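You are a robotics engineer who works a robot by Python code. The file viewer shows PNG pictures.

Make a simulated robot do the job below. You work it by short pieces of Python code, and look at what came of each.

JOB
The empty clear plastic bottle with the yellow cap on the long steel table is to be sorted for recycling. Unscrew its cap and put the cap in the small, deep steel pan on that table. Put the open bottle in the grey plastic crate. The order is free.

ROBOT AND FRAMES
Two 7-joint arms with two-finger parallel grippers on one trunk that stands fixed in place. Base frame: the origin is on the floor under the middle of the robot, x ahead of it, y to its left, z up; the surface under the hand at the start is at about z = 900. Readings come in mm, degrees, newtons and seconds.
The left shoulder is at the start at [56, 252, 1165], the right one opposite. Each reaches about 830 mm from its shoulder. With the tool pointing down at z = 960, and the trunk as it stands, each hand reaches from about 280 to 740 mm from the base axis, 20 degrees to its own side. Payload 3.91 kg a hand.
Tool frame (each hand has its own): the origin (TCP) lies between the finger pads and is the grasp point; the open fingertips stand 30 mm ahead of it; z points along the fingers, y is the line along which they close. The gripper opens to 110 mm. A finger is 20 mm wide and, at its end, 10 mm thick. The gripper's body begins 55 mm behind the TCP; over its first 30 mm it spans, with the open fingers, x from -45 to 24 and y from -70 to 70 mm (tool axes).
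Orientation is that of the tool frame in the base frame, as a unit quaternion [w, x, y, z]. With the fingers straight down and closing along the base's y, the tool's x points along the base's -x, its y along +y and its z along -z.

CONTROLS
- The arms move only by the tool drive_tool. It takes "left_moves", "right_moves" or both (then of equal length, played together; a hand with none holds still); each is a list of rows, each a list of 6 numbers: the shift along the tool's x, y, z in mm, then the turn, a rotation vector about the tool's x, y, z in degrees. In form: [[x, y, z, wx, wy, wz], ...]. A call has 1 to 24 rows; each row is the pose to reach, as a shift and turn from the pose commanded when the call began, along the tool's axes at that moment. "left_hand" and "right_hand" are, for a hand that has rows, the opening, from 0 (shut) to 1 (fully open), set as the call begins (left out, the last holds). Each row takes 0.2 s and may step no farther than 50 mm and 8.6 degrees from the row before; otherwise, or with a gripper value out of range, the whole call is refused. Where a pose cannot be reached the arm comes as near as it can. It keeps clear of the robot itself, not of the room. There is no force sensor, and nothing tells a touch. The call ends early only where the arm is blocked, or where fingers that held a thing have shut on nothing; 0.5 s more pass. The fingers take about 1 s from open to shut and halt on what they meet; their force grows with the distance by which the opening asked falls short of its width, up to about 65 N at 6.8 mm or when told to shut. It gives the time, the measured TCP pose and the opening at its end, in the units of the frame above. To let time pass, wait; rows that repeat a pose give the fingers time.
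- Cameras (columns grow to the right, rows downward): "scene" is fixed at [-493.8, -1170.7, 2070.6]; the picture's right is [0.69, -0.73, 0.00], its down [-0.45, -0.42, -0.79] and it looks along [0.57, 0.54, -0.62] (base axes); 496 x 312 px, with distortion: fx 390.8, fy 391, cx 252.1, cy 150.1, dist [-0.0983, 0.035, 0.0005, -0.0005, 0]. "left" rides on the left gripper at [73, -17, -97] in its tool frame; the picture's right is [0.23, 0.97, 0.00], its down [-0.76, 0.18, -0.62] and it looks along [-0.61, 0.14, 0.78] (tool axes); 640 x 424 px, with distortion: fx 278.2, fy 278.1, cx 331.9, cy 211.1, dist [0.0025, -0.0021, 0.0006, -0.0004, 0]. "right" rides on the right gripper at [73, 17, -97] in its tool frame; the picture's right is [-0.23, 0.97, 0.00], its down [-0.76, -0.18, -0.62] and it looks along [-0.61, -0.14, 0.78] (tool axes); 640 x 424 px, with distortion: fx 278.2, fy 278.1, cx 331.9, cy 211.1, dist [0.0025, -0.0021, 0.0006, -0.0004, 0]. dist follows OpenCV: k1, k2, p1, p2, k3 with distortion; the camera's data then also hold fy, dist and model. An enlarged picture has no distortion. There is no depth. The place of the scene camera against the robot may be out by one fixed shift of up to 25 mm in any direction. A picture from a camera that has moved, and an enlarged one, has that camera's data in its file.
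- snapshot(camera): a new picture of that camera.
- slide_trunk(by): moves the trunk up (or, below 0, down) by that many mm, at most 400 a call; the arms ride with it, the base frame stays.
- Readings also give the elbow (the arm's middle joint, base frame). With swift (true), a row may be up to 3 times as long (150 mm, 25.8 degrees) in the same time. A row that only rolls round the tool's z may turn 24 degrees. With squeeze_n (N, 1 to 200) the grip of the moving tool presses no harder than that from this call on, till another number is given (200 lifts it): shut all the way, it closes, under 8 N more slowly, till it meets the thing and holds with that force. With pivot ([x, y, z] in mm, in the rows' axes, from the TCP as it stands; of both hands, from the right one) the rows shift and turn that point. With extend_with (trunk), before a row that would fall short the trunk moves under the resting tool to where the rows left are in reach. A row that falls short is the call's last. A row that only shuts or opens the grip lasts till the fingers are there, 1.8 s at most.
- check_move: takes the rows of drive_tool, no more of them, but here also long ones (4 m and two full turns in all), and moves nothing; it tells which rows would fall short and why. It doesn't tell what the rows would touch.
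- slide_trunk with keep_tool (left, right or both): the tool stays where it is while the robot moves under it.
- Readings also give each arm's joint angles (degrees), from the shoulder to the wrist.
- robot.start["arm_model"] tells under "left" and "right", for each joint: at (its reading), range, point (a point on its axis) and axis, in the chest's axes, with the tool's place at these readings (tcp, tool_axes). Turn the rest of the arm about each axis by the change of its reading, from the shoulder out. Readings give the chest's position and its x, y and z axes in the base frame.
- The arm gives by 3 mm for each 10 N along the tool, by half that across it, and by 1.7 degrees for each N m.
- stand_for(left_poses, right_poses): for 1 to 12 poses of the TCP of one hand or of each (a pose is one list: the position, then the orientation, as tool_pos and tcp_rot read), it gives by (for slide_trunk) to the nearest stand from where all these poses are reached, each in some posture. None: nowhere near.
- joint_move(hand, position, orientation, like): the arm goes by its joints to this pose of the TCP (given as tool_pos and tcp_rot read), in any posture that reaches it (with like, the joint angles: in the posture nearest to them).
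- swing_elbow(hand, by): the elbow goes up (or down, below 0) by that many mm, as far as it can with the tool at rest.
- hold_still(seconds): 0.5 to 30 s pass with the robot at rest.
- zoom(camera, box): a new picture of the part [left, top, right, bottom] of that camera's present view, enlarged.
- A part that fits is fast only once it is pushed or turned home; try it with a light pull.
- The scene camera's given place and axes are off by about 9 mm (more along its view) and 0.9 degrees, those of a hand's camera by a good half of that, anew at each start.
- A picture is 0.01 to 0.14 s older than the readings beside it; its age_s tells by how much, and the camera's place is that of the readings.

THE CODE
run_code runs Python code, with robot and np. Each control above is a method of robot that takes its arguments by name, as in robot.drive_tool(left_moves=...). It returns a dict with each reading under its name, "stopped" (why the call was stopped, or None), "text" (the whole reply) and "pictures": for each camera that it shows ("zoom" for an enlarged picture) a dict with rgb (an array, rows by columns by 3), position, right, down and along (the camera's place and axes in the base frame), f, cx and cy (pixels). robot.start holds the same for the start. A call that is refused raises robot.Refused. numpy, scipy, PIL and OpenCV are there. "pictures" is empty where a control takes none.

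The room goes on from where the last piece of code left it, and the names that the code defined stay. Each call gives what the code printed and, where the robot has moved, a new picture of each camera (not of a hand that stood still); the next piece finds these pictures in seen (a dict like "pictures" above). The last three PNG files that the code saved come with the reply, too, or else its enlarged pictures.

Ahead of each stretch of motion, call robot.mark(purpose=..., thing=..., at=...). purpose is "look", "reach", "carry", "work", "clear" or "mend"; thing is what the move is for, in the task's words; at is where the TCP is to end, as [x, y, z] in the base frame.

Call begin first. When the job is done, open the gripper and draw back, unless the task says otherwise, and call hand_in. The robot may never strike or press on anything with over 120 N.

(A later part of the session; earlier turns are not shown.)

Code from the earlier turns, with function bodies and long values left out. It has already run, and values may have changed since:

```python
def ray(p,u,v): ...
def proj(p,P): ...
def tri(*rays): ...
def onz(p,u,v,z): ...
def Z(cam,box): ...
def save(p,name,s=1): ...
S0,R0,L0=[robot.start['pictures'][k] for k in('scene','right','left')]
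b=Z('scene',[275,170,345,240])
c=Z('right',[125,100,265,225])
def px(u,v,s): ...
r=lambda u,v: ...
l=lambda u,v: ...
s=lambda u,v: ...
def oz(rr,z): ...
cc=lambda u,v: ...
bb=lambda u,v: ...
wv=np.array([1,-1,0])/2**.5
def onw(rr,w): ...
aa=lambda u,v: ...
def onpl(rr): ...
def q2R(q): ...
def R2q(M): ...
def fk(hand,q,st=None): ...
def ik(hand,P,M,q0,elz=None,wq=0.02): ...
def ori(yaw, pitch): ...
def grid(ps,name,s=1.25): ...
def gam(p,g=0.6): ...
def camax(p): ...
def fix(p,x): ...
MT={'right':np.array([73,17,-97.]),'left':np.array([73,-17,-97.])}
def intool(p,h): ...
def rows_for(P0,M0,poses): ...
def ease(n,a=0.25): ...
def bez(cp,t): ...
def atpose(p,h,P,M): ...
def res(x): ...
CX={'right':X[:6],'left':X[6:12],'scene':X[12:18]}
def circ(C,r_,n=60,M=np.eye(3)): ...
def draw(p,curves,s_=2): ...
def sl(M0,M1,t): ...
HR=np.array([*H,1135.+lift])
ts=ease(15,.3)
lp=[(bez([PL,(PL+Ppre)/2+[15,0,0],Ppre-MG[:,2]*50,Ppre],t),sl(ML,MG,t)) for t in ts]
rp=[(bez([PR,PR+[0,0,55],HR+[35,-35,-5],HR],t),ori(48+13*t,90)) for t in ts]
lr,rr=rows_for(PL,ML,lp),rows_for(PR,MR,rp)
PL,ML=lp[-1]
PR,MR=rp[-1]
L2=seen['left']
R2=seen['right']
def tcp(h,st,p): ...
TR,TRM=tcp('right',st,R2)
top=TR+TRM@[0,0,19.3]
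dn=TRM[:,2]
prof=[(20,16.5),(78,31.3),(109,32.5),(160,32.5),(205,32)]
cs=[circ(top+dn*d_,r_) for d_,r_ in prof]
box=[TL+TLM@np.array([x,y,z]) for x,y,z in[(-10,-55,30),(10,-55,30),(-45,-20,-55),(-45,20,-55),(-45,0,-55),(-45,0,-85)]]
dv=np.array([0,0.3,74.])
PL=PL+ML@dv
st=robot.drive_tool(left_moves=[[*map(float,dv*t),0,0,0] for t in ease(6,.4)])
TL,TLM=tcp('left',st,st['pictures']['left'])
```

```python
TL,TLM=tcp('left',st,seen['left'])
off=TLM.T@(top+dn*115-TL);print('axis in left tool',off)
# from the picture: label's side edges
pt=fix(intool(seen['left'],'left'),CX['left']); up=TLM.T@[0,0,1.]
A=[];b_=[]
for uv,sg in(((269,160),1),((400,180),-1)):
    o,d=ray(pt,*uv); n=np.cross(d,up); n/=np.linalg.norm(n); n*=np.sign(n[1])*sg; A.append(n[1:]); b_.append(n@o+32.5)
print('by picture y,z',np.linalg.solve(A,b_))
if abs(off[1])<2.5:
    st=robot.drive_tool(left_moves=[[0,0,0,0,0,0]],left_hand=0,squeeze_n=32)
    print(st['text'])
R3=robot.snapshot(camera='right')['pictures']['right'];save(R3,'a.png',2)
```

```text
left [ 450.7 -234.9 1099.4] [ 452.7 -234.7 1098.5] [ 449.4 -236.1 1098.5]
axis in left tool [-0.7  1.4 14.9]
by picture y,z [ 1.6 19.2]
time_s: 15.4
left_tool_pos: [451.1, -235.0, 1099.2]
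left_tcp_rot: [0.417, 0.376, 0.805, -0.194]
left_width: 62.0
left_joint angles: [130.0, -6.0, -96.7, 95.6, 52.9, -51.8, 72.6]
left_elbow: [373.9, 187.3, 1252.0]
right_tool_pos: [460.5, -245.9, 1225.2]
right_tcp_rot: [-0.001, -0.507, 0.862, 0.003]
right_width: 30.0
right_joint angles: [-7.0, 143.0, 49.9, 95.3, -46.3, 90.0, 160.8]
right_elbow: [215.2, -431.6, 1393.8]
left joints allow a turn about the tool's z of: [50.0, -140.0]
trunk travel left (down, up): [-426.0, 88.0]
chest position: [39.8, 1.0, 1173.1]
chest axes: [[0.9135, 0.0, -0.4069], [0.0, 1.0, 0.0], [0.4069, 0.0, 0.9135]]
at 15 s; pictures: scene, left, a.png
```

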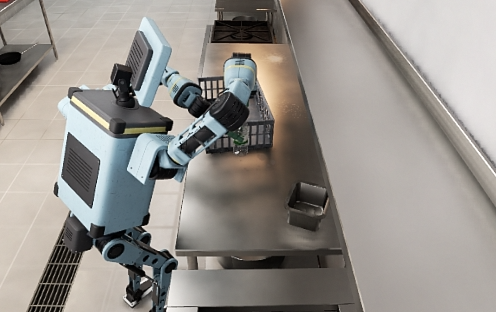

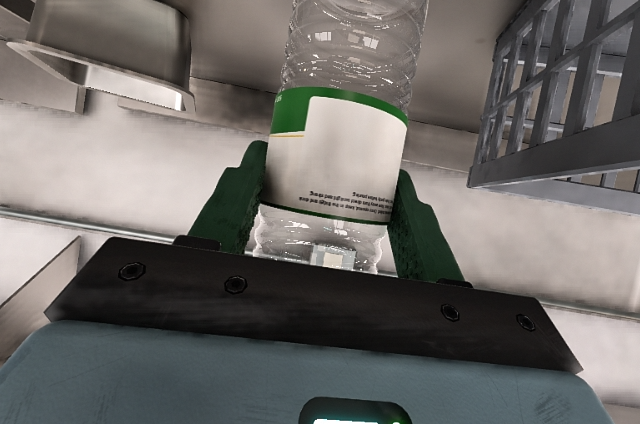

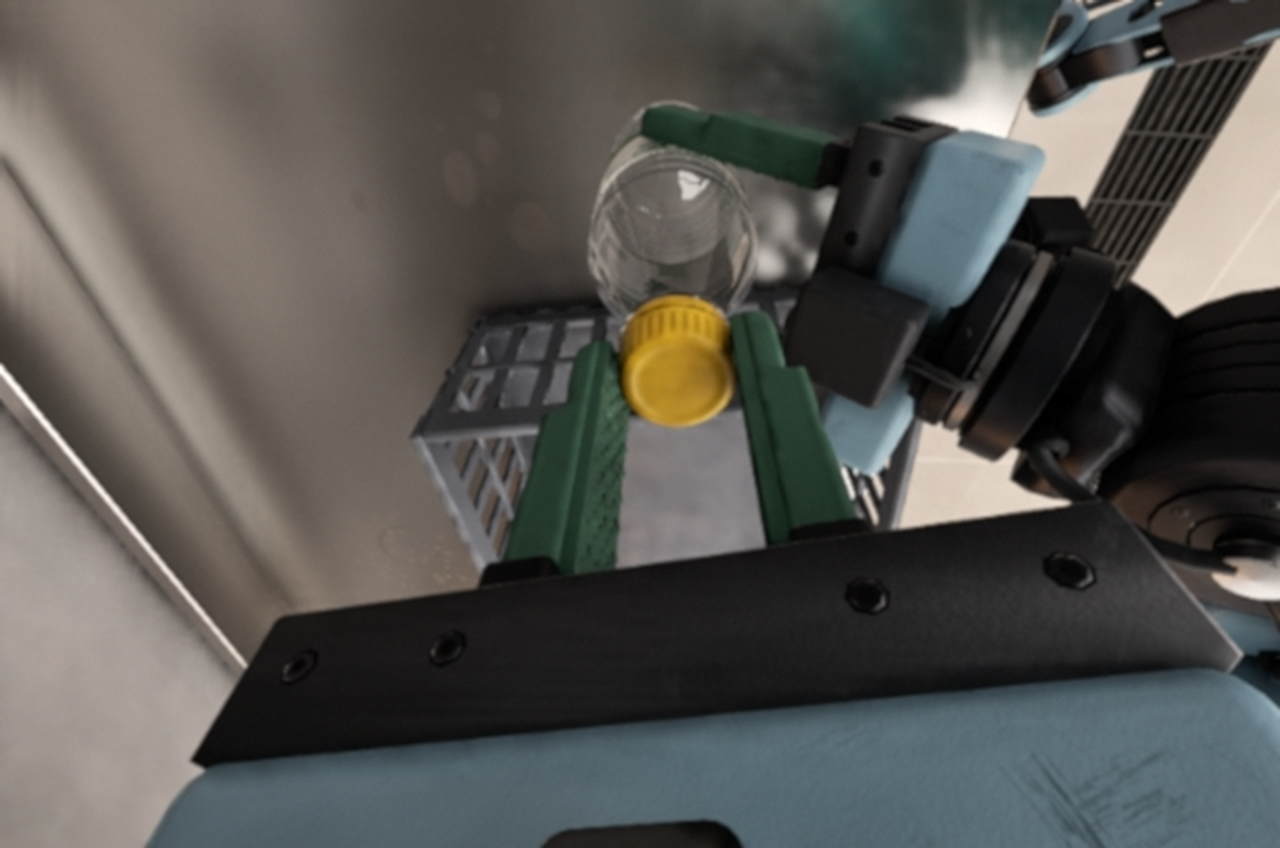

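```python
L3=seen['left']; h4=Z('right',[270,130,420,235])
robot.mark(purpose='work',thing='unscrew the yellow cap',at=PR.tolist())
angs=[3,9,17,25,33,41,48]
st=robot.drive_tool(right_moves=[[0,0,-3*a_/360,0,0,-a_] for a_ in angs])
PR=PR+[0,0,.4];yawR=61+48;MR=ori(yawR,90)
print(st['text'])
h5=Z('right',[270,130,420,235]);save(np.hstack([h4['rgb'],h5['rgb']]),'a.png')
```

```text
time_s: 17.3
left_tool_pos: [450.8, -235.0, 1099.3]
left_tcp_rot: [0.42, 0.375, 0.804, -0.194]
left_width: 62.0
left_joint angles: [129.7, -6.0, -96.8, 95.8, 52.3, -51.7, 73.0]
left_elbow: [373.9, 187.3, 1252.0]
right_tool_pos: [459.9, -246.9, 1225.0]
right_tcp_rot: [0.001, 0.817, -0.577, 0.0]
right_width: 30.0
right_joint angles: [-12.9, 139.7, 59.2, 95.6, -51.4, 94.6, 116.3]
right_elbow: [228.6, -448.3, 1372.7]
right joints allow a turn about the tool's z of: [60.0, -300.0]
trunk travel left (down, up): [-426.0, 88.0]
chest position: [37.6, 0.3, 1172.3]
chest axes: [[0.9142, 0.0, -0.4053], [0.0, 1.0, 0.0], [0.4053, 0.0, 0.9142]]
at 17 s; pictures: scene, right, a.png
```

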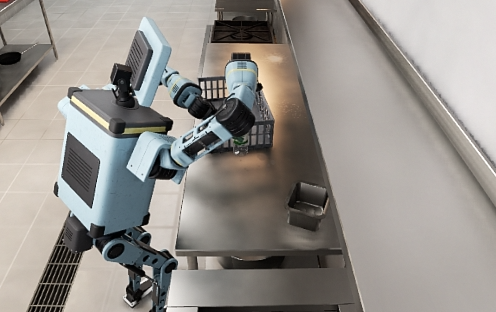

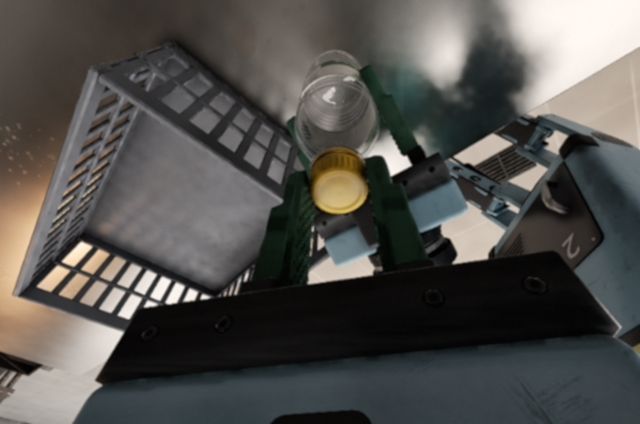

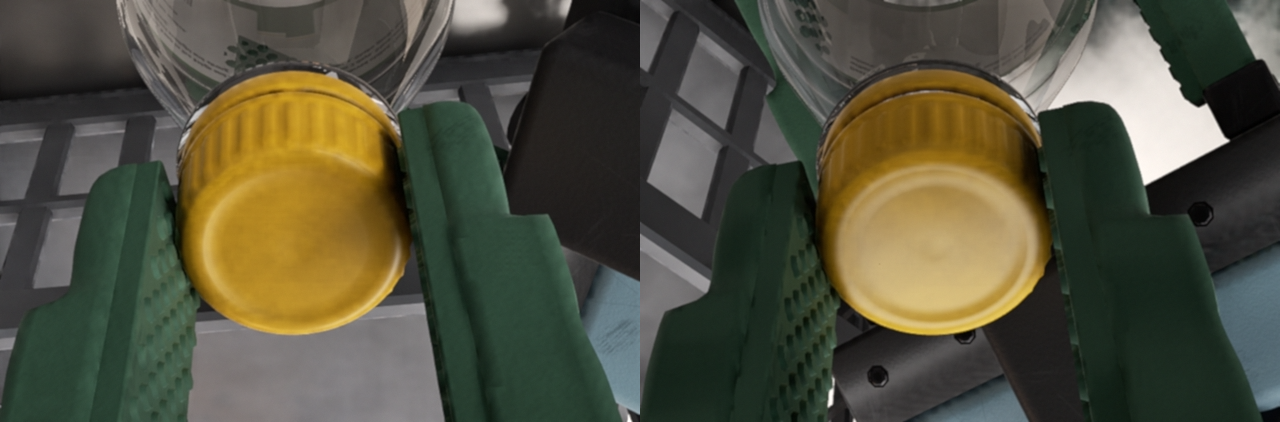

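```python
R4=seen['right']
L4=robot.snapshot(camera='left')['pictures']['left'];save(np.hstack([L3['rgb'],L4['rgb']]),'a.png')
tot=280
rows=[[0,0,float(-3*tot*t/360),0,0,float(-tot*t)] for t in ease(22,.2)]
print(robot.check_move(right_moves=rows)['text'])
```

```text
every row is in reach
at 17 s; pictures: scene, a.png
```

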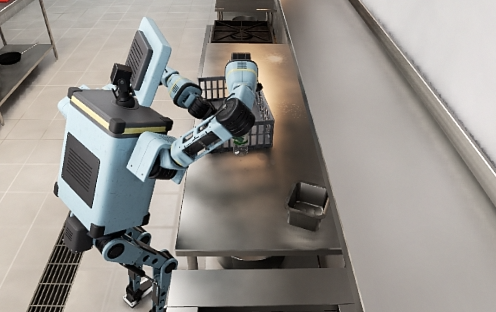

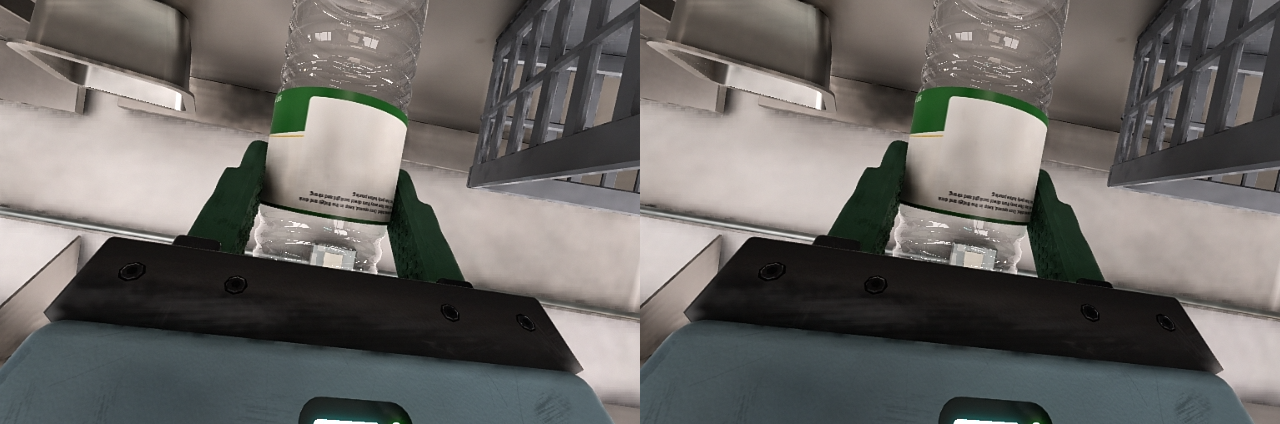

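```python
robot.mark(purpose='work',thing='unscrew the yellow cap',at=(PR+[0,0,2.3]).tolist())
try: st=robot.drive_tool(right_moves=rows)
except robot.Refused as ex:
    print(ex); st=robot.drive_tool(right_moves=rows,swift=True)
PR=PR+[0,0,3*tot/360];yawR+=tot;MR=ori(yawR,90)
print(st['text'])
h6=Z('right',[270,130,420,235]);save(np.hstack([h4['rgb'],h6['rgb']]),'a.png')
L5=robot.snapshot(camera='left')['pictures']['left'];save(np.hstack([L3['rgb'],L5['rgb']]),'b.png')
```

```text
time_s: 22.1
left_tool_pos: [450.9, -234.8, 1099.3]
left_tcp_rot: [0.417, 0.377, 0.803, -0.197]
left_width: 62.0
left_joint angles: [129.7, -5.8, -96.6, 95.8, 52.5, -51.6, 72.8]
left_elbow: [373.4, 188.3, 1251.2]
right_tool_pos: [460.1, -245.1, 1227.6]
right_tcp_rot: [0.0, -0.254, 0.967, 0.0]
right_width: 30.0
right_joint angles: [-28.4, 135.8, 82.2, 95.2, -61.1, 105.9, -156.1]
right_elbow: [265.1, -462.6, 1317.1]
right joints allow a turn about the tool's z of: [340.0, -20.0]
trunk travel left (down, up): [-426.0, 88.0]
chest position: [37.7, 0.2, 1171.9]
chest axes: [[0.9138, 0.0, -0.4061], [0.0, 1.0, 0.0001], [0.4061, -0.0001, 0.9138]]
at 22 s; pictures: scene, right, a.png, b.png
```

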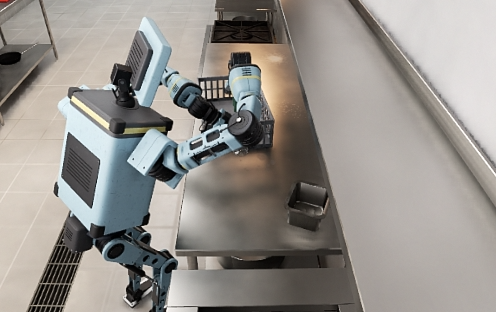

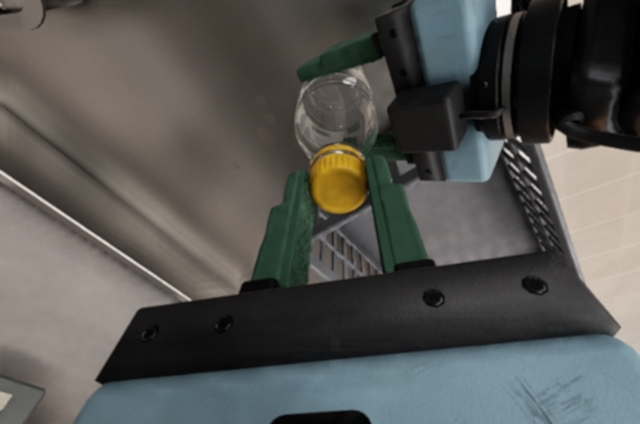

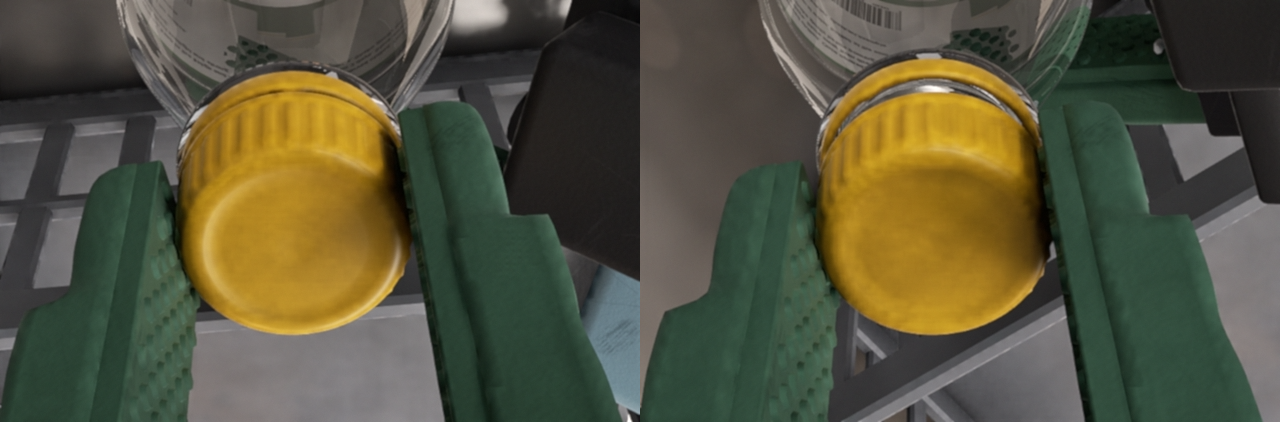

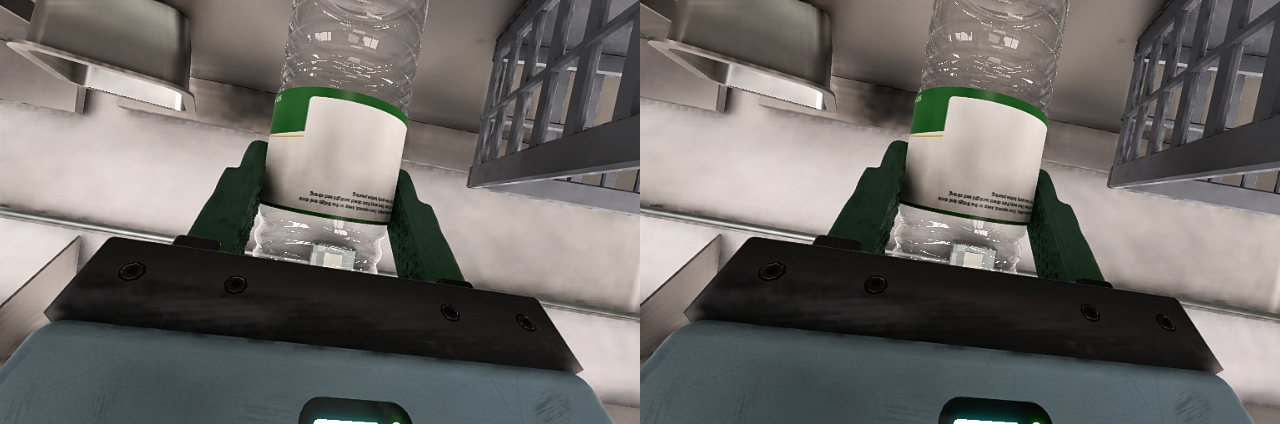

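```python
robot.mark(purpose='work',thing='lift the yellow cap off',at=(PR+[0,0,5]).tolist())
st=robot.drive_tool(right_moves=[[0,0,-.5,0,0,-6],[0,0,-2.5,0,0,-11],[0,0,-5,0,0,-12]])
PR=PR+[0,0,5];yawR+=12;MR=ori(yawR,90)
print(st['text'],PR)
h7=Z('right',[270,130,420,235]);save(np.hstack([h6['rgb'],h7['rgb']]),'a.png')
L6=robot.snapshot(camera='left')['pictures']['left'];save(np.hstack([L5['rgb'],L6['rgb']]),'b.png')
```

```text
time_s: 22.9
left_tool_pos: [450.6, -234.9, 1099.3]
left_tcp_rot: [0.418, 0.376, 0.803, -0.196]
left_width: 62.0
left_joint angles: [129.8, -5.9, -96.7, 95.8, 52.5, -51.7, 72.8]
left_elbow: [372.2, 187.5, 1250.9]
right_tool_pos: [459.9, -245.1, 1232.8]
right_tcp_rot: [-0.002, -0.35, 0.937, 0.0]
right_width: 30.0
right_joint angles: [-28.8, 136.0, 83.3, 94.5, -61.3, 106.9, -167.7]
right_elbow: [262.7, -462.9, 1321.1]
right joints allow a turn about the tool's z of: [350.0, 0.0]
trunk travel left (down, up): [-426.0, 88.0]
chest position: [37.7, 0.3, 1171.9]
chest axes: [[0.9139, 0.0, -0.406], [0.0, 1.0, 0.0], [0.406, 0.0, 0.9139]] [ 460.  -245.  1232.7]
at 23 s; pictures: scene, right, a.png, b.png
```

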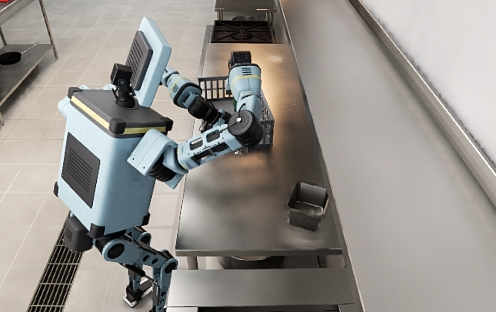

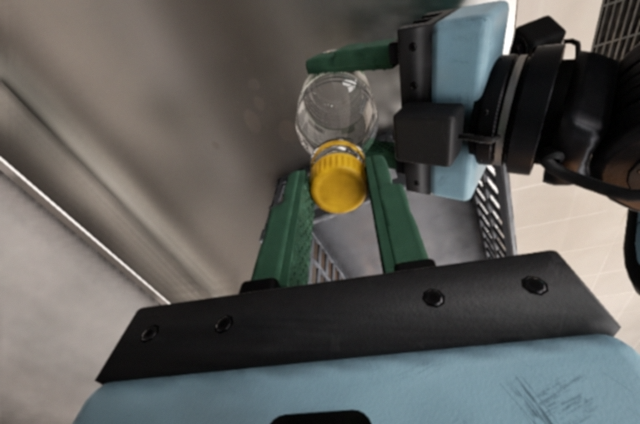

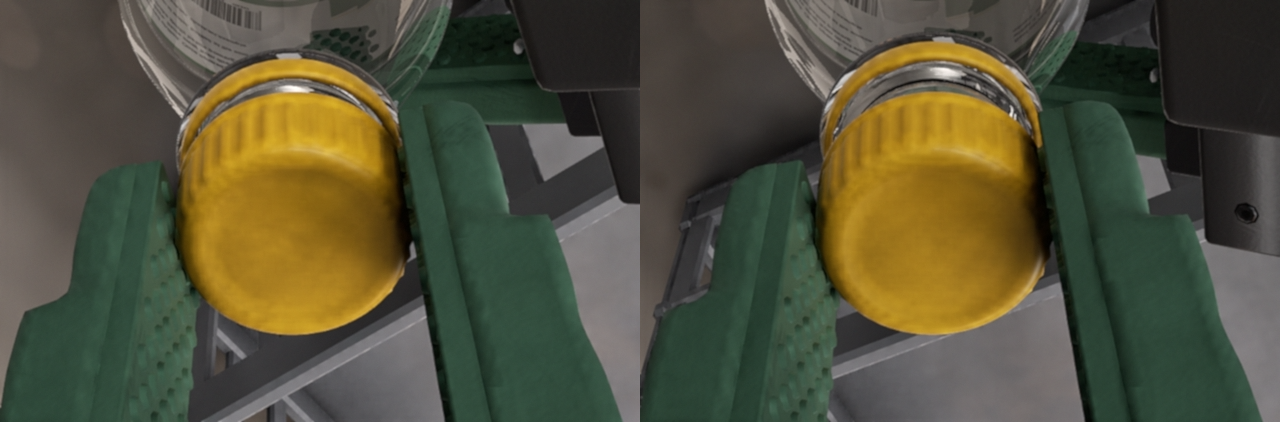

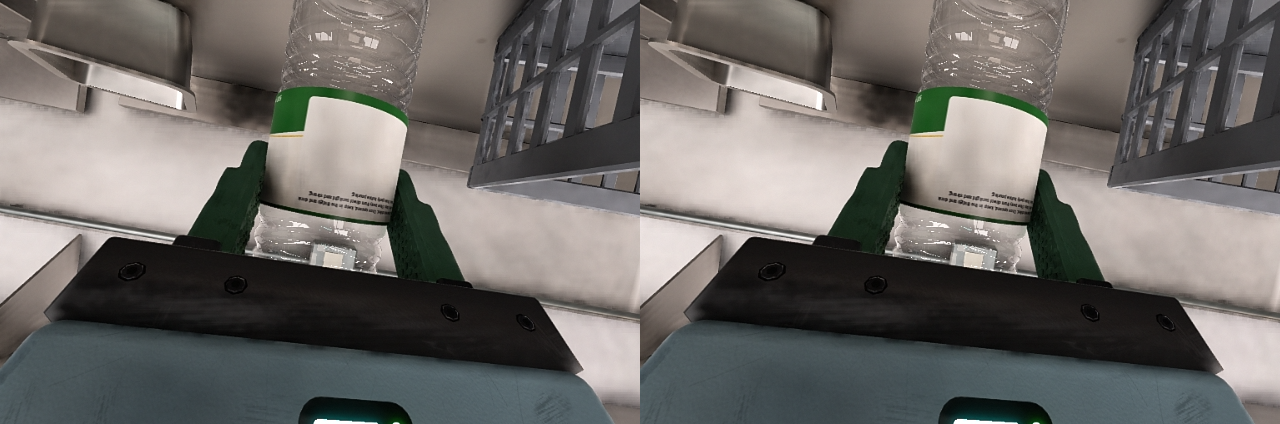

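```python
pl=fix(Z('left',[0,0,210,125]),CX['left']); pc=fix(c,CX['right']); pb=fix(b,CX['scene'])
def rrect(cx,cy,ang,a_,b_,rad,z,n=10):
    pts=[]
    for k,(sx,sy) in enumerate([(1,1),(-1,1),(-1,-1),(1,-1)]):
        for t in np.linspace(0,np.pi/2,n)+k*np.pi/2: pts.append([sx*(a_-rad)+rad*np.cos(t),sy*(b_-rad)+rad*np.sin(t)])
    pts=np.array(pts+pts[:1]); dd=np.r_[0,np.cumsum(np.linalg.norm(np.diff(pts,axis=0),axis=1))]; u=np.linspace(0,dd[-1],160)
    pts=np.stack([np.interp(u,dd,pts[:,i]) for i in(0,1)],1); ca,sa=np.cos(np.radians(ang)),np.sin(np.radians(ang))
    return np.stack([cx+pts[:,0]*ca-pts[:,1]*sa,cy+pts[:,0]*sa+pts[:,1]*ca,0*u+z],1)
cr=np.array([oz(ray(pc,*px(*q,1.5)),1000) for q in [(395,80),(150,305),(520,610),(775,420)]]);print(cr,cr.mean(0))
cs=[rrect(440,-627,23,88,81,20,1000),rrect(440,-627,23,72,65,18,1000),rrect(440,-627,23,66,59,20,903)]
save(draw(pl,cs),'a.png');save(draw(pc,cs),'b.png');save(draw(pb,cs),'c.png')
```

```text
[[ 326.7 -593.2 1000. ]
 [ 382.5 -730.4 1000. ]
 [ 550.3 -670.8 1000. ]
 [ 482.2 -521.7 1000. ]] [ 435.4 -629.  1000. ]
at 23 s; pictures: a.png, b.png, c.png
```

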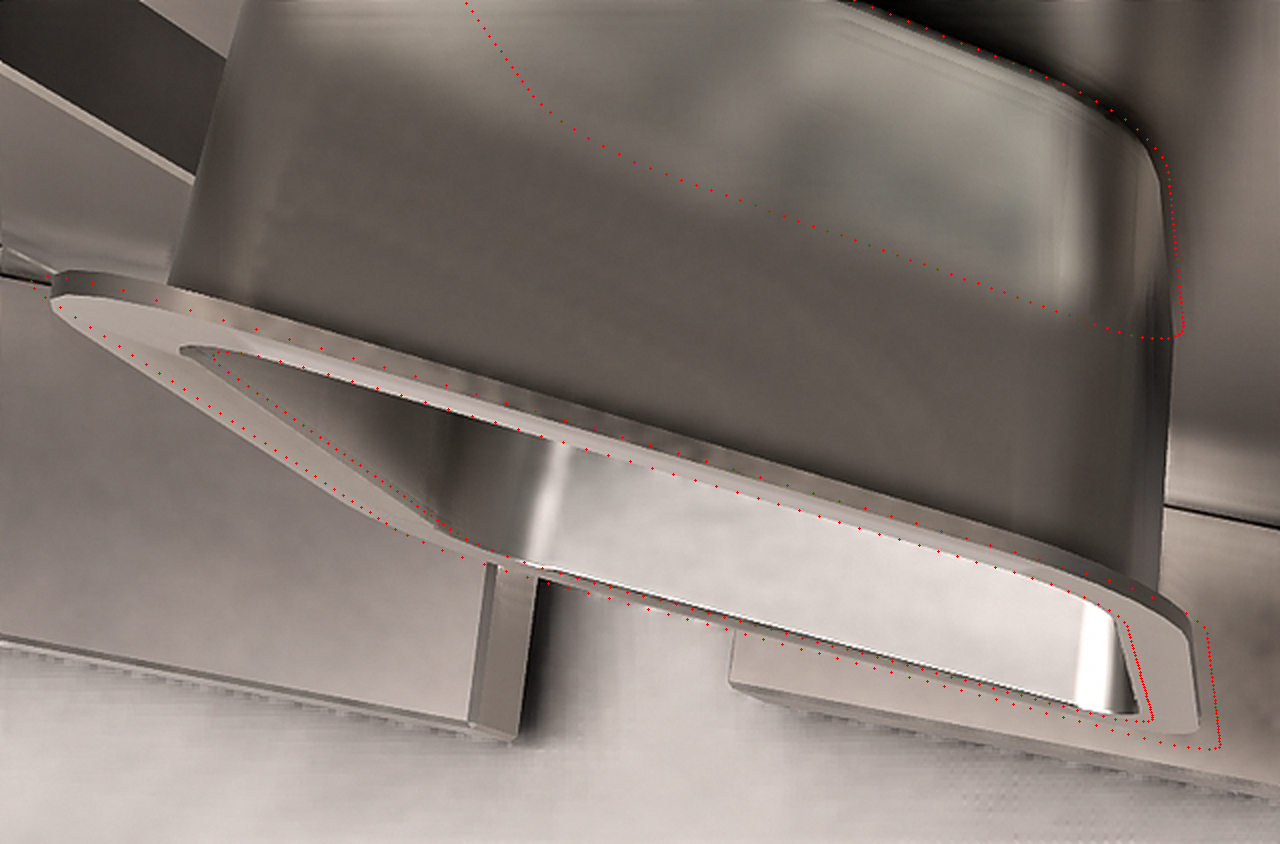

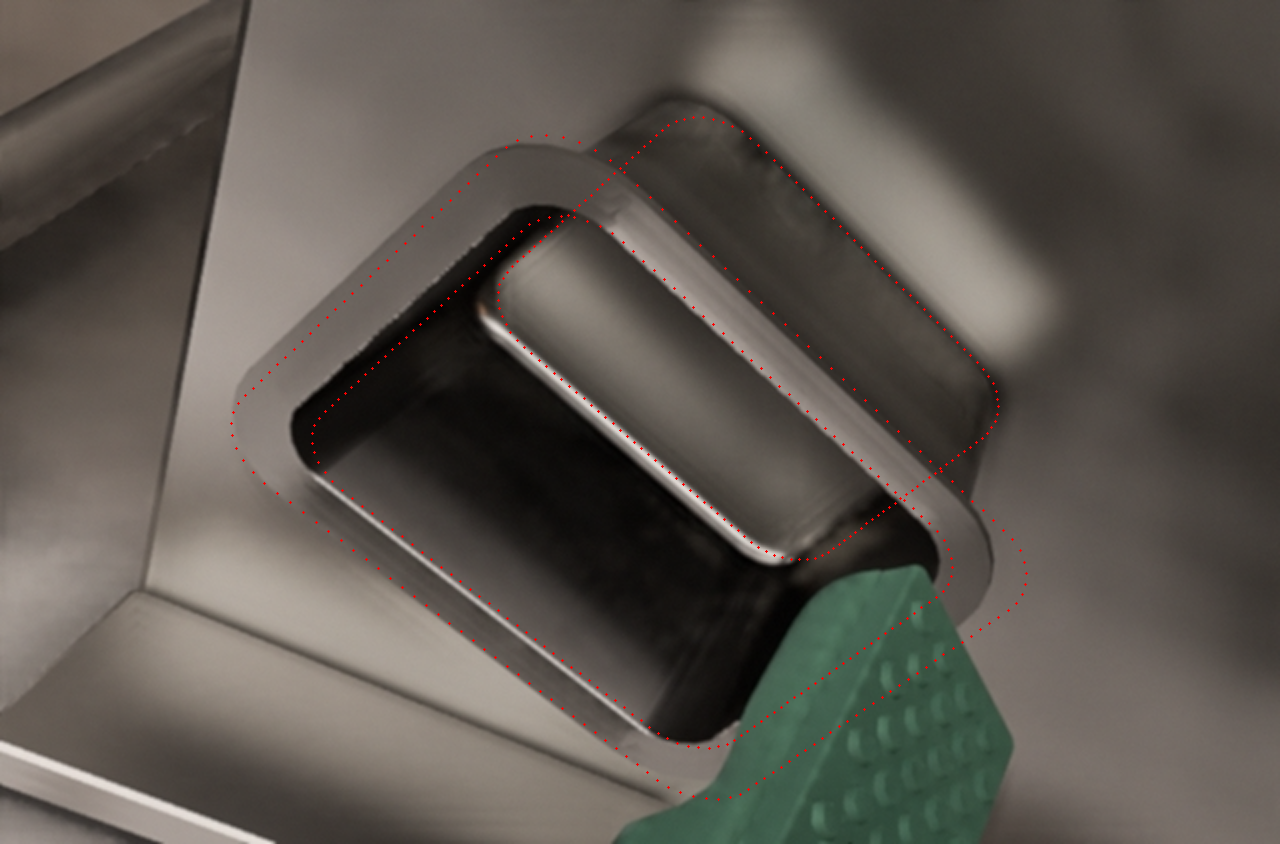

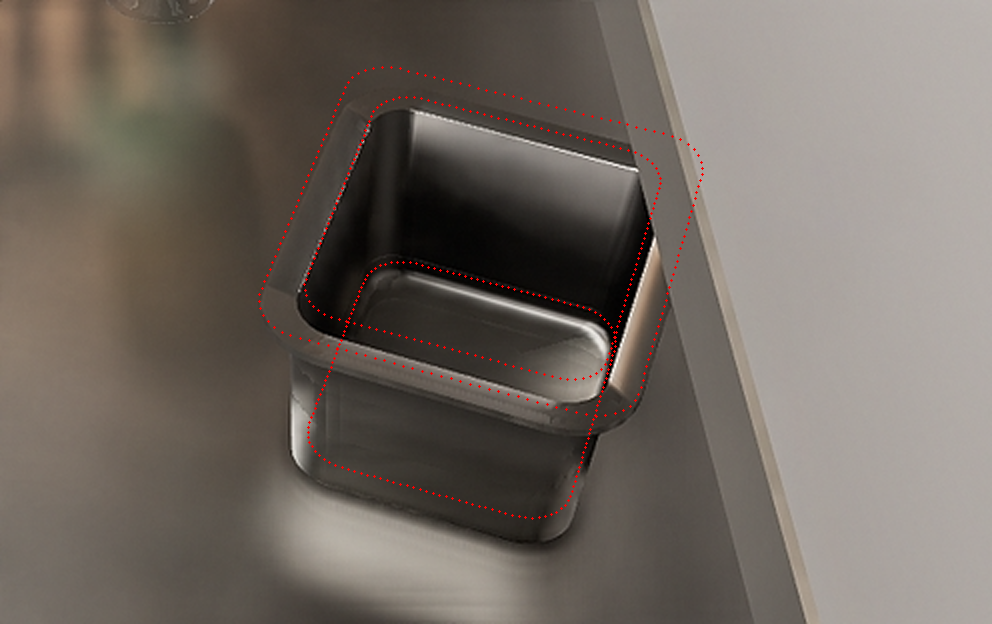

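```python
R4f=fix(R4,CX['right']);L0f=fix(L0,CX['left']);R0f=fix(R0,CX['right'])
CA=np.array([421,-63.]);CB=np.array([676,-248.])
CC=oz(ray(L0f,*px(865,548,2)),1057)[:2];CD=oz(ray(R4f,14,295),1057)[:2];print(CC,CD,CB+CC-CA,oz(ray(R4f,91,66),1057))
e1=(CB-CA)/np.linalg.norm(CB-CA);e2=np.array([-e1[1],e1[0]]);W=np.linalg.norm(CB-CA);Lc=(CC-CA)@e2;print(W,Lc,(CC-CA)@e1)
cen=CA+e1*W/2+e2*Lc/2;ang=np.degrees(np.arctan2(e1[1],e1[0]))
cs=[rrect(*cen,ang,W/2,Lc/2,2,1057),rrect(*cen,ang,W/2-8,Lc/2-8,2,905)]
save(draw(R4f,cs),'a.png');save(draw(L0f,cs),'b.png')
rim=np.vstack([rrect(*cen,ang,W/2-k,Lc/2-k,2,1058) for k in(0,10)])
def clear(q):
    P,M,pts,_=fk('left',q,st);wr,el=pts[5],pts[3];u=(el-wr)/np.linalg.norm(el-wr)
    d=lambda X:np.linalg.norm(rim-X,axis=1).min()
    return np.array([d(wr)-55,min(d(wr+u*k) for k in range(60,300,20))-65,d(P+M@[80,-17,-105])-30,d(P+M@[0,0,-130])-45])
qL=np.array(st['left_joint angles'])
for u1,u2 in((160,220),(200,200),(230,200),(200,140),(220,260)):
  for yaw in(-25,-40):
    xy=CA+e1*u1+e2*u2;M=ori(yaw,35);P=np.array([*xy,1006.])-M[:,2]*15
    for ez in(1250,1170):
        q,e=ik('left',P,M,qL,elz=ez);print(u1,u2,xy,yaw,q,round(e,1),fk('left',q,st)[2][3],clear(q))
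```

```text
[682.8 300.9] [940.9 121.3] [937.8 115.9] [ 674.9 -249.  1057. ]
315.03968004046726 448.24731075085344 -1.8083639826629951
160 220 [679.7  21.1] -25 [ 131.8   17.2 -123.2   88.9   44.4  -32.9   84.6] 0.0 [ 370.7  326.7 1247.9] [ 9.2 40.1 21.7 -0.7]
160 220 [679.7  21.1] -25 [115.7  23.1 -99.7  88.9  43.4 -45.2  64.6] 0.0 [ 373.6  355.9 1168.6] [ 9.2 29.4 21.7 -0.8]
160 220 [679.7  21.1] -40 [ 132.3   19.8 -125.8   85.4   59.7  -15.4   59.8] 0.0 [ 366.5  342.4 1248.2] [ 9.6 42.7 20.6 -2.1]
160 220 [679.7  21.1] -40 [ 115.8   26.3 -100.    85.4   61.9  -31.2   37.8] 0.0 [ 367.5  373.2 1168.7] [ 9.6 32.6 20.6 -2.1]
200 200 [700.3 -18.6] -25 [ 131.5    8.6 -125.3   79.    50.6  -29.9   83. ] 0.0 [ 378.4  277.9 1247.8] [13.6 25.3 41.8 33.7]
200 200 [700.3 -18.6] -25 [ 115.7   15.1 -100.1   79.    46.   -43.6   62.8] 0.0 [ 385.   310.6 1168.6] [13.6 10.9 41.8 33.7]
200 200 [700.3 -18.6] -40 [ 131.9   11.1 -128.2   75.9   70.4  -12.9   54.2] 0.0 [ 376.7  293.4 1248. ] [12.8 26.2 37.3 31.9]
200 200 [700.3 -18.6] -40 [ 115.8   18.2 -100.4   75.9   65.5  -30.2   35.3] 0.0 [ 381.3  328.3 1168.6] [12.8 12.2 37.3 31.9]
230 200 [724.6 -36.2] -25 [ 131.8    2.  -130.3   69.1   59.8  -24.2   78.8] 0.0 [ 379.3  240.8 1247.5] [29.2 23.4 65.6 62.1]
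230 200 [724.6 -36.2] -25 [ 115.8    9.7 -100.9   69.1   50.6  -40.1   58.3] 0.0 [ 389.   279.1 1168.6] [29.2  8.1 65.6 62.1]
230 200 [724.6 -36.2] -40 [ 131.6    4.3 -133.1   65.8   98.6   -9.2   31.2] 0.1 [ 380.   255.3 1245.5] [27.4 23.  60.  60.2]
230 200 [724.6 -36.2] -40 [ 115.8   12.4 -101.4   65.7   74.   -28.2   27.1] 0.0 [ 387.4  295.1 1168.4] [27.5  8.2 60.  60.3]
200 140 [665.1 -67.1] -25 [ 131.3    4.4 -122.1   82.4   47.5  -37.2   88.6] 0.0 [ 379.4  252.4 1247.9] [13.6 24.7 41.8 33.7]
200 140 [665.1 -67.1] -25 [115.7  10.3 -99.6  82.4  41.7 -49.9  70.1] 0.0 [ 388.7  282.9 1168.6] [13.6 10.  41.8 33.7]
200 140 [665.1 -67.1] -40 [ 131.5    8.1 -124.1   80.9   54.6  -20.3   71.2] 0.0 [ 378.6  274.7 1247.9] [12.7 25.6 37.2 32.1]
200 140 [665.1 -67.1] -40 [115.7  14.4 -99.9  80.9  54.6 -35.3  48.8] 0.0 [ 385.7  306.5 1168.6] [12.7 11.3 37.2 32.1]
220 260 [751.8  18.3] -25 [ 132.     6.1 -134.1   66.4   67.4  -17.6   69.7] 0.0 [ 379.2  266.  1247.4] [23.  23.4 57.2 52.5]
220 260 [751.8  18.3] -25 [ 115.8   14.5 -101.5   66.4   57.2  -35.1   49.2] 0.0 [ 385.5  307.3 1168.6] [23.   8.1 57.2 52.5]
220 260 [751.8  18.3] -40 [ 130.2    8.6 -134.1   61.2  139.4  -10.   -13.3] 0.3 [ 380.9  280.7 1236.5] [21.5 21.4 51.7 50.7]
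220 260 [751.8  18.3] -40 [ 115.8   16.1 -102.1   61.1   89.4  -26.     9.4] 0.1 [ 383.9  316.5 1167.8] [21.5  8.2 51.8 50.8]
at 23 s; pictures: a.png, b.png
```

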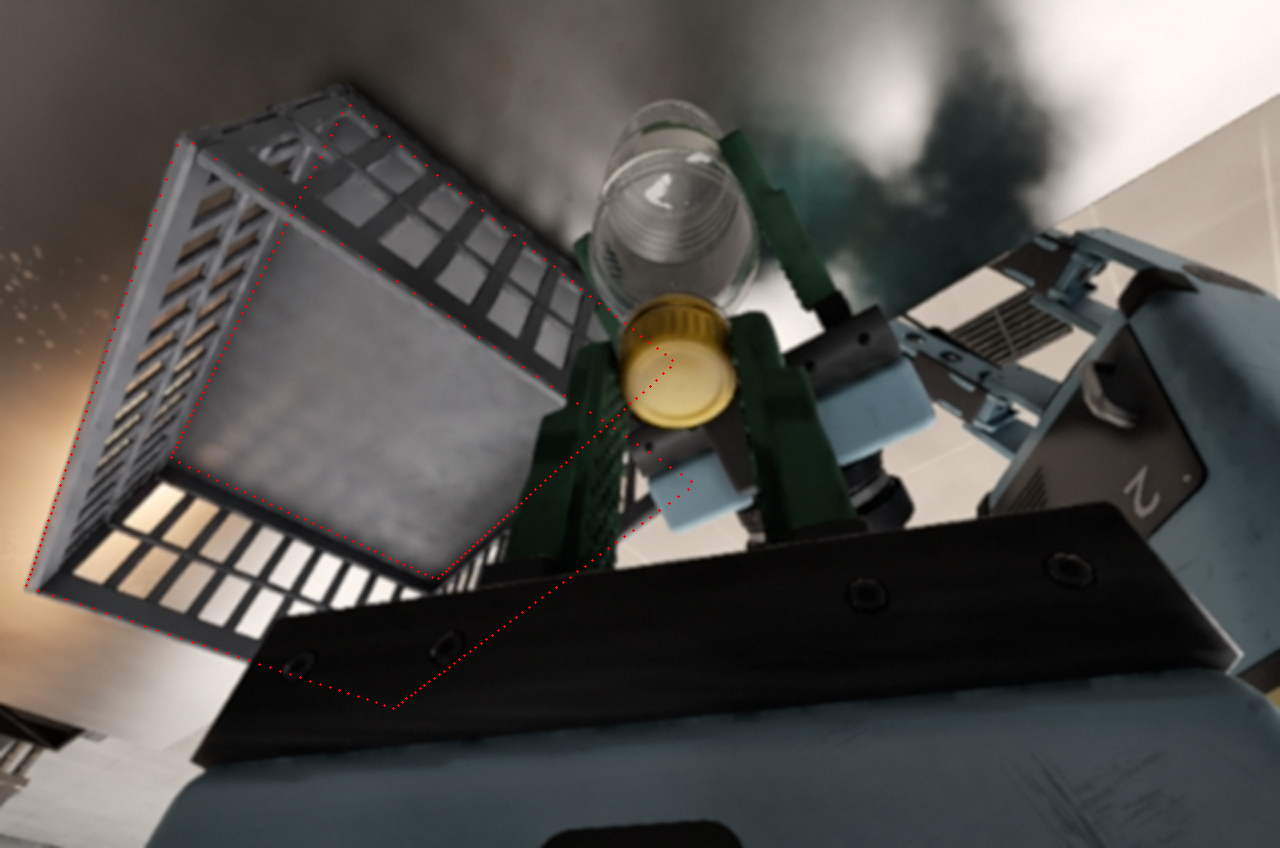

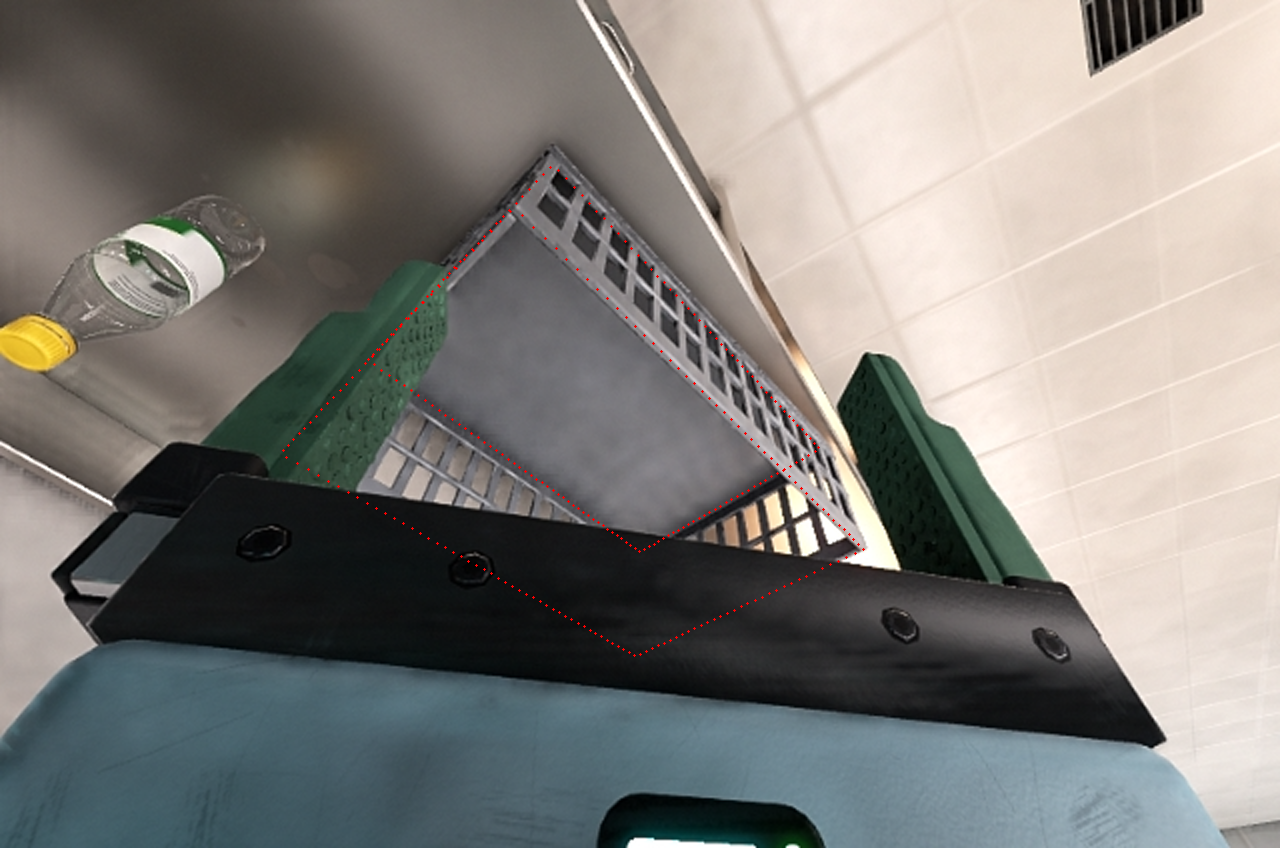

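```python
def arc(cp,ts):
    tt=np.linspace(0,1,300);pp=np.array([bez(cp,t) for t in tt]);dd=np.r_[0,np.cumsum(np.linalg.norm(np.diff(pp,axis=0),axis=1))]
    return [bez(cp,np.interp(t*dd[-1],dd,tt)) for t in ts]
spot=CA+e1*222+e2*170
G0=PL+ML[:,2]*15; G1=np.array([*spot,1040.])
tl=np.r_[np.zeros(5),ease(19,.25)]
gp=arc([G0,G0+[0,0,125],G0+[90,70,135],np.array([*spot,1245.]),G1],tl)
lp=[]
for g,t in zip(gp,tl): M=ori(-50+28*t,35);lp.append((g-M[:,2]*15,M))
Mp=ori(-67.5,90);pan=np.array([435,-629,0.])+Mp[:,0]*6
Ph=pan+[0,0,1045]
tr=np.r_[0,0,ease(22,.2)]
Pa=PR+[0,0,14]
pp=arc([Pa,Pa+[0,-40,22],pan+[0,40,1230],pan+[0,0,1130],Ph],tr);pp[0]=PR+[0,0,5]
rp=[(p,ori(41-108.5*t,90)) for p,t in zip(pp,tr)]
for g,(p,M) in zip(gp,rp):
    dr=np.linalg.norm(rim[:,:2]-g[:2],axis=1).min()-33;dz=g[2]-100-1058
    print(g,p,'rim',round(np.hypot(max(dr,0),max(dz,0))),'apart',round(np.linalg.norm(g[:2]-p[:2])),round(p[2]-32-g[2]-113),'w',round(p@wv))
lr,rr=rows_for(PL,ML,lp),rows_for(PR,MR,rp)
print(robot.check_move(left_moves=lr,right_moves=rr)['text'])
```

```text
[ 460.2 -244.8 1090. ] [ 460.  -245.  1237.7] rim 91 apart 0 3 w 499
[ 460.2 -244.8 1090. ] [ 460.  -245.  1246.7] rim 91 apart 0 12 w 499
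[ 460.2 -244.8 1090. ] [ 459.9 -249.2 1248.5] rim 91 apart 4 13 w 501
[ 460.2 -244.8 1090. ] [ 459.3 -261.8 1251. ] rim 91 apart 17 16 w 510
[ 460.2 -244.8 1090. ] [ 458.1 -281.5 1252.1] rim 91 apart 37 17 w 523
[ 460.3 -244.8 1095. ] [ 456.4 -305.5 1251.3] rim 91 apart 61 11 w 539
[ 461.1 -244.1 1109.5] [ 454.5 -330.8 1249.1] rim 90 apart 87 -5 w 555
[ 464.9 -241.2 1131.3] [ 452.6 -355.8 1245.7] rim 85 apart 115 -31 w 572
[ 474.6 -233.6 1156.3] [ 450.6 -380.8 1241.3] rim 74 apart 149 -60 w 588
[ 491.1 -220.7 1178. ] [ 448.7 -405.5 1235.9] rim 57 apart 190 -87 w 604
[ 511.8 -204.4 1193.1] [ 446.8 -430.  1229.5] rim 45 apart 235 -109 w 620
[ 534.6 -186.6 1202.5] [ 444.8 -454.2 1222.1] rim 44 apart 282 -125 w 636
[ 558.3 -168.  1206.9] [ 443.  -478.  1213.5] rim 49 apart 331 -138 w 651
[ 582.2 -149.1 1207. ] [ 441.1 -501.3 1203.6] rim 49 apart 379 -148 w 666
[ 605.9 -130.5 1202.8] [ 439.4 -524.  1192.3] rim 46 apart 427 -156 w 681
[ 628.7 -112.5 1194. ] [ 437.8 -545.7 1179.3] rim 53 apart 473 -160 w 695
[ 649.9  -95.8 1180. ] [ 436.3 -566.1 1164.3] rim 69 apart 517 -161 w 709
[ 668.3  -81.3 1160.6] [ 435.  -584.6 1147. ] rim 61 apart 555 -159 w 721
[ 682.7  -69.9 1136.3] [ 433.9 -600.4 1127.2] rim 56 apart 586 -154 w 731
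[ 692.5  -62.1 1108.7] [ 433.2 -612.5 1104.9] rim 53 apart 608 -149 w 739
[ 697.9  -57.9 1081.7] [ 432.8 -619.8 1082. ] rim 51 apart 621 -145 w 744
[ 700.   -56.2 1059.5] [ 432.7 -622.7 1062.4] rim 50 apart 626 -142 w 746
[ 700.5  -55.8 1045. ] [ 432.7 -623.4 1049.5] rim 50 apart 628 -141 w 747
[ 700.5  -55.8 1040. ] [ 432.7 -623.5 1045. ] rim 50 apart 628 -140 w 747
every row is in reach
at 23 s; pictures: scene
```

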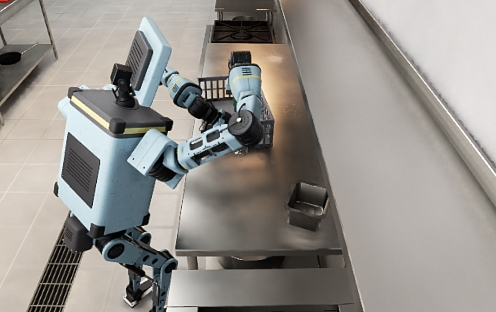

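```python
Pa=PR+[0,0,16]
pp=arc([Pa,Pa+[-10,-70,24],Pa+[-30,-100,-40],Pa+[-50,-150,-120],pan+[0,0,1130],Ph],tr);pp[0]=PR+[0,0,6]
rp=[(p,ori(41-108.5*t,90)) for p,t in zip(pp,tr)]
for g,(p,M) in zip(gp,rp):
    print(p,'apart',round(np.linalg.norm(g[:2]-p[:2])),round(p[2]-32-g[2]-113),'w',round(p@wv))
lr,rr=rows_for(PL,ML,lp),rows_for(PR,MR,rp)
print(robot.check_move(left_moves=lr,right_moves=rr)['text'])
```

```text
[ 460.  -245.  1238.7] apart 0 4 w 499
[ 460.  -245.  1248.7] apart 0 14 w 499
[ 459.4 -249.  1250. ] apart 4 15 w 501
[ 457.4 -260.7 1252.5] apart 16 18 w 508
[ 453.6 -278.8 1252.4] apart 35 17 w 518
[ 448.3 -299.7 1245.7] apart 56 6 w 529
[ 442.9 -319.8 1234.1] apart 78 -20 w 539
[ 438.2 -339.  1220.7] apart 101 -56 w 550
[ 434.3 -358.1 1207.1] apart 131 -94 w 560
[ 431.3 -377.8 1194. ] apart 168 -129 w 572
[ 429.  -398.  1181.6] apart 211 -157 w 585
[ 427.3 -418.8 1170. ] apart 256 -177 w 598
[ 426.2 -440.1 1159.3] apart 302 -193 w 613
[ 425.7 -461.7 1149.2] apart 350 -203 w 627
[ 425.6 -483.5 1139.7] apart 396 -208 w 643
[ 425.9 -505.5 1130.5] apart 442 -209 w 659
[ 426.5 -527.5 1121.3] apart 486 -204 w 675
[ 427.5 -549.4 1111.9] apart 526 -194 w 691
[ 428.7 -570.9 1101.7] apart 562 -180 w 707
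[ 430.1 -591.6 1089.9] apart 591 -164 w 722
[ 431.4 -609.3 1075.9] apart 612 -151 w 736
[ 432.4 -620.  1060.9] apart 624 -144 w 744
[ 432.7 -623.2 1049.2] apart 627 -141 w 747
[ 432.7 -623.5 1045. ] apart 628 -140 w 747
every row is in reach
at 23 s; pictures: scene
```

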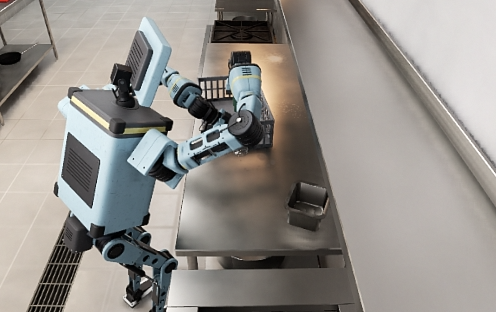

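```python
robot.mark(purpose='carry',thing='cap to the steel pan, open bottle to the grey crate',at=Ph.tolist())
st=robot.drive_tool(left_moves=lr,right_moves=rr)
PL,ML=lp[-1];PR,MR=rp[-1]
print(st['text'],PL,PR)
```

```text
time_s: 28.0
left_tool_pos: [689.5, -50.9, 1049.4]
left_tcp_rot: [0.452, 0.17, 0.871, -0.088]
left_width: 62.0
left_joint angles: [121.1, 8.2, -102.1, 74.4, 50.5, -47.0, 66.3]
left_elbow: [386.6, 270.4, 1200.9]
right_tool_pos: [433.3, -624.2, 1045.6]
right_tcp_rot: [-0.001, 0.554, 0.832, 0.001]
right_width: 30.0
right_joint angles: [-29.5, 99.7, 58.9, 78.4, -85.4, 96.2, -116.0]
right_elbow: [129.5, -577.6, 1199.6]
left joints allow a turn about the tool's z of: [270.0, -160.0]
right joints allow a turn about the tool's z of: [280.0, -50.0]
trunk travel left (down, up): [-426.0, 88.0]
chest position: [38.1, 0.0, 1172.7]
chest axes: [[0.9133, 0.0, -0.4072], [0.0, 1.0, 0.0], [0.4072, 0.0, 0.9133]] [ 689.1  -51.2 1048.6] [ 432.7 -623.5 1045. ]
at 28 s; pictures: scene, right, left
```

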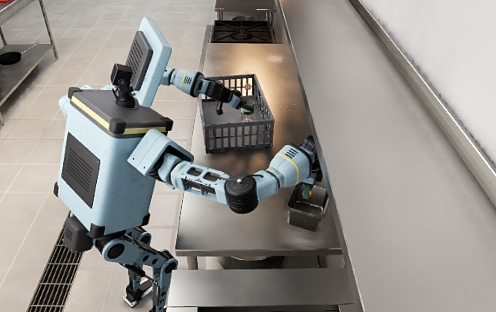

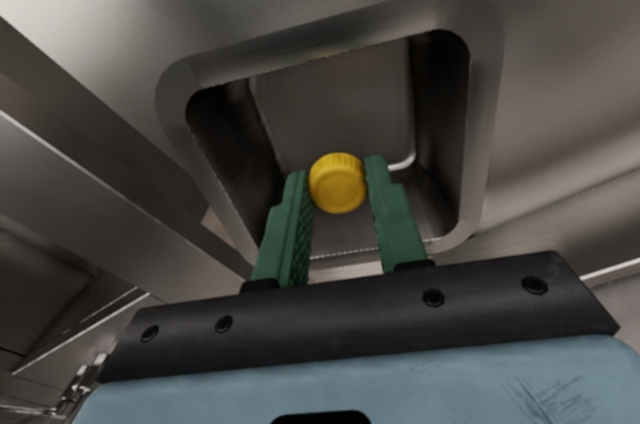

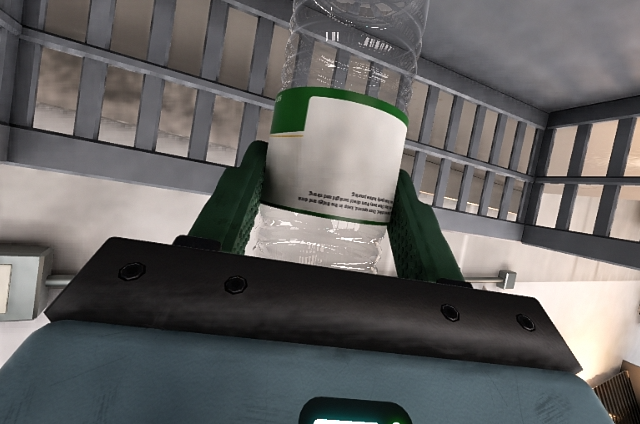

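```python
R5=fix(seen['right'],CX['right']);L7=fix(seen['left'],CX['left'])
cs=[rrect(435,-629,22.5,73.5,65,18,998),rrect(435,-629,22.5,66,58,18,903)]
save(draw(R5,cs),'a.png')
zc=fix(Z('left',[400,40,640,270]),CX['left'])
save(draw(gam(zc),[rrect(*cen,ang,W/2,Lc/2,2,1057),rrect(*cen,ang,W/2-8,Lc/2-8,2,905)]),'b.png')
save(Z('scene',[160,50,290,155]),'c.png',2)
qL=np.array(st['left_joint angles'])
for ez in(1200,1175):
    q,e=ik('left',PL-[0,0,36],ML,qL,elz=ez);print(clear(q))
```

```text
[24.2 12.5 62.2 55.5]
[24.2  7.7 62.2 55.5]
at 28 s; pictures: a.png, b.png, c.png
```

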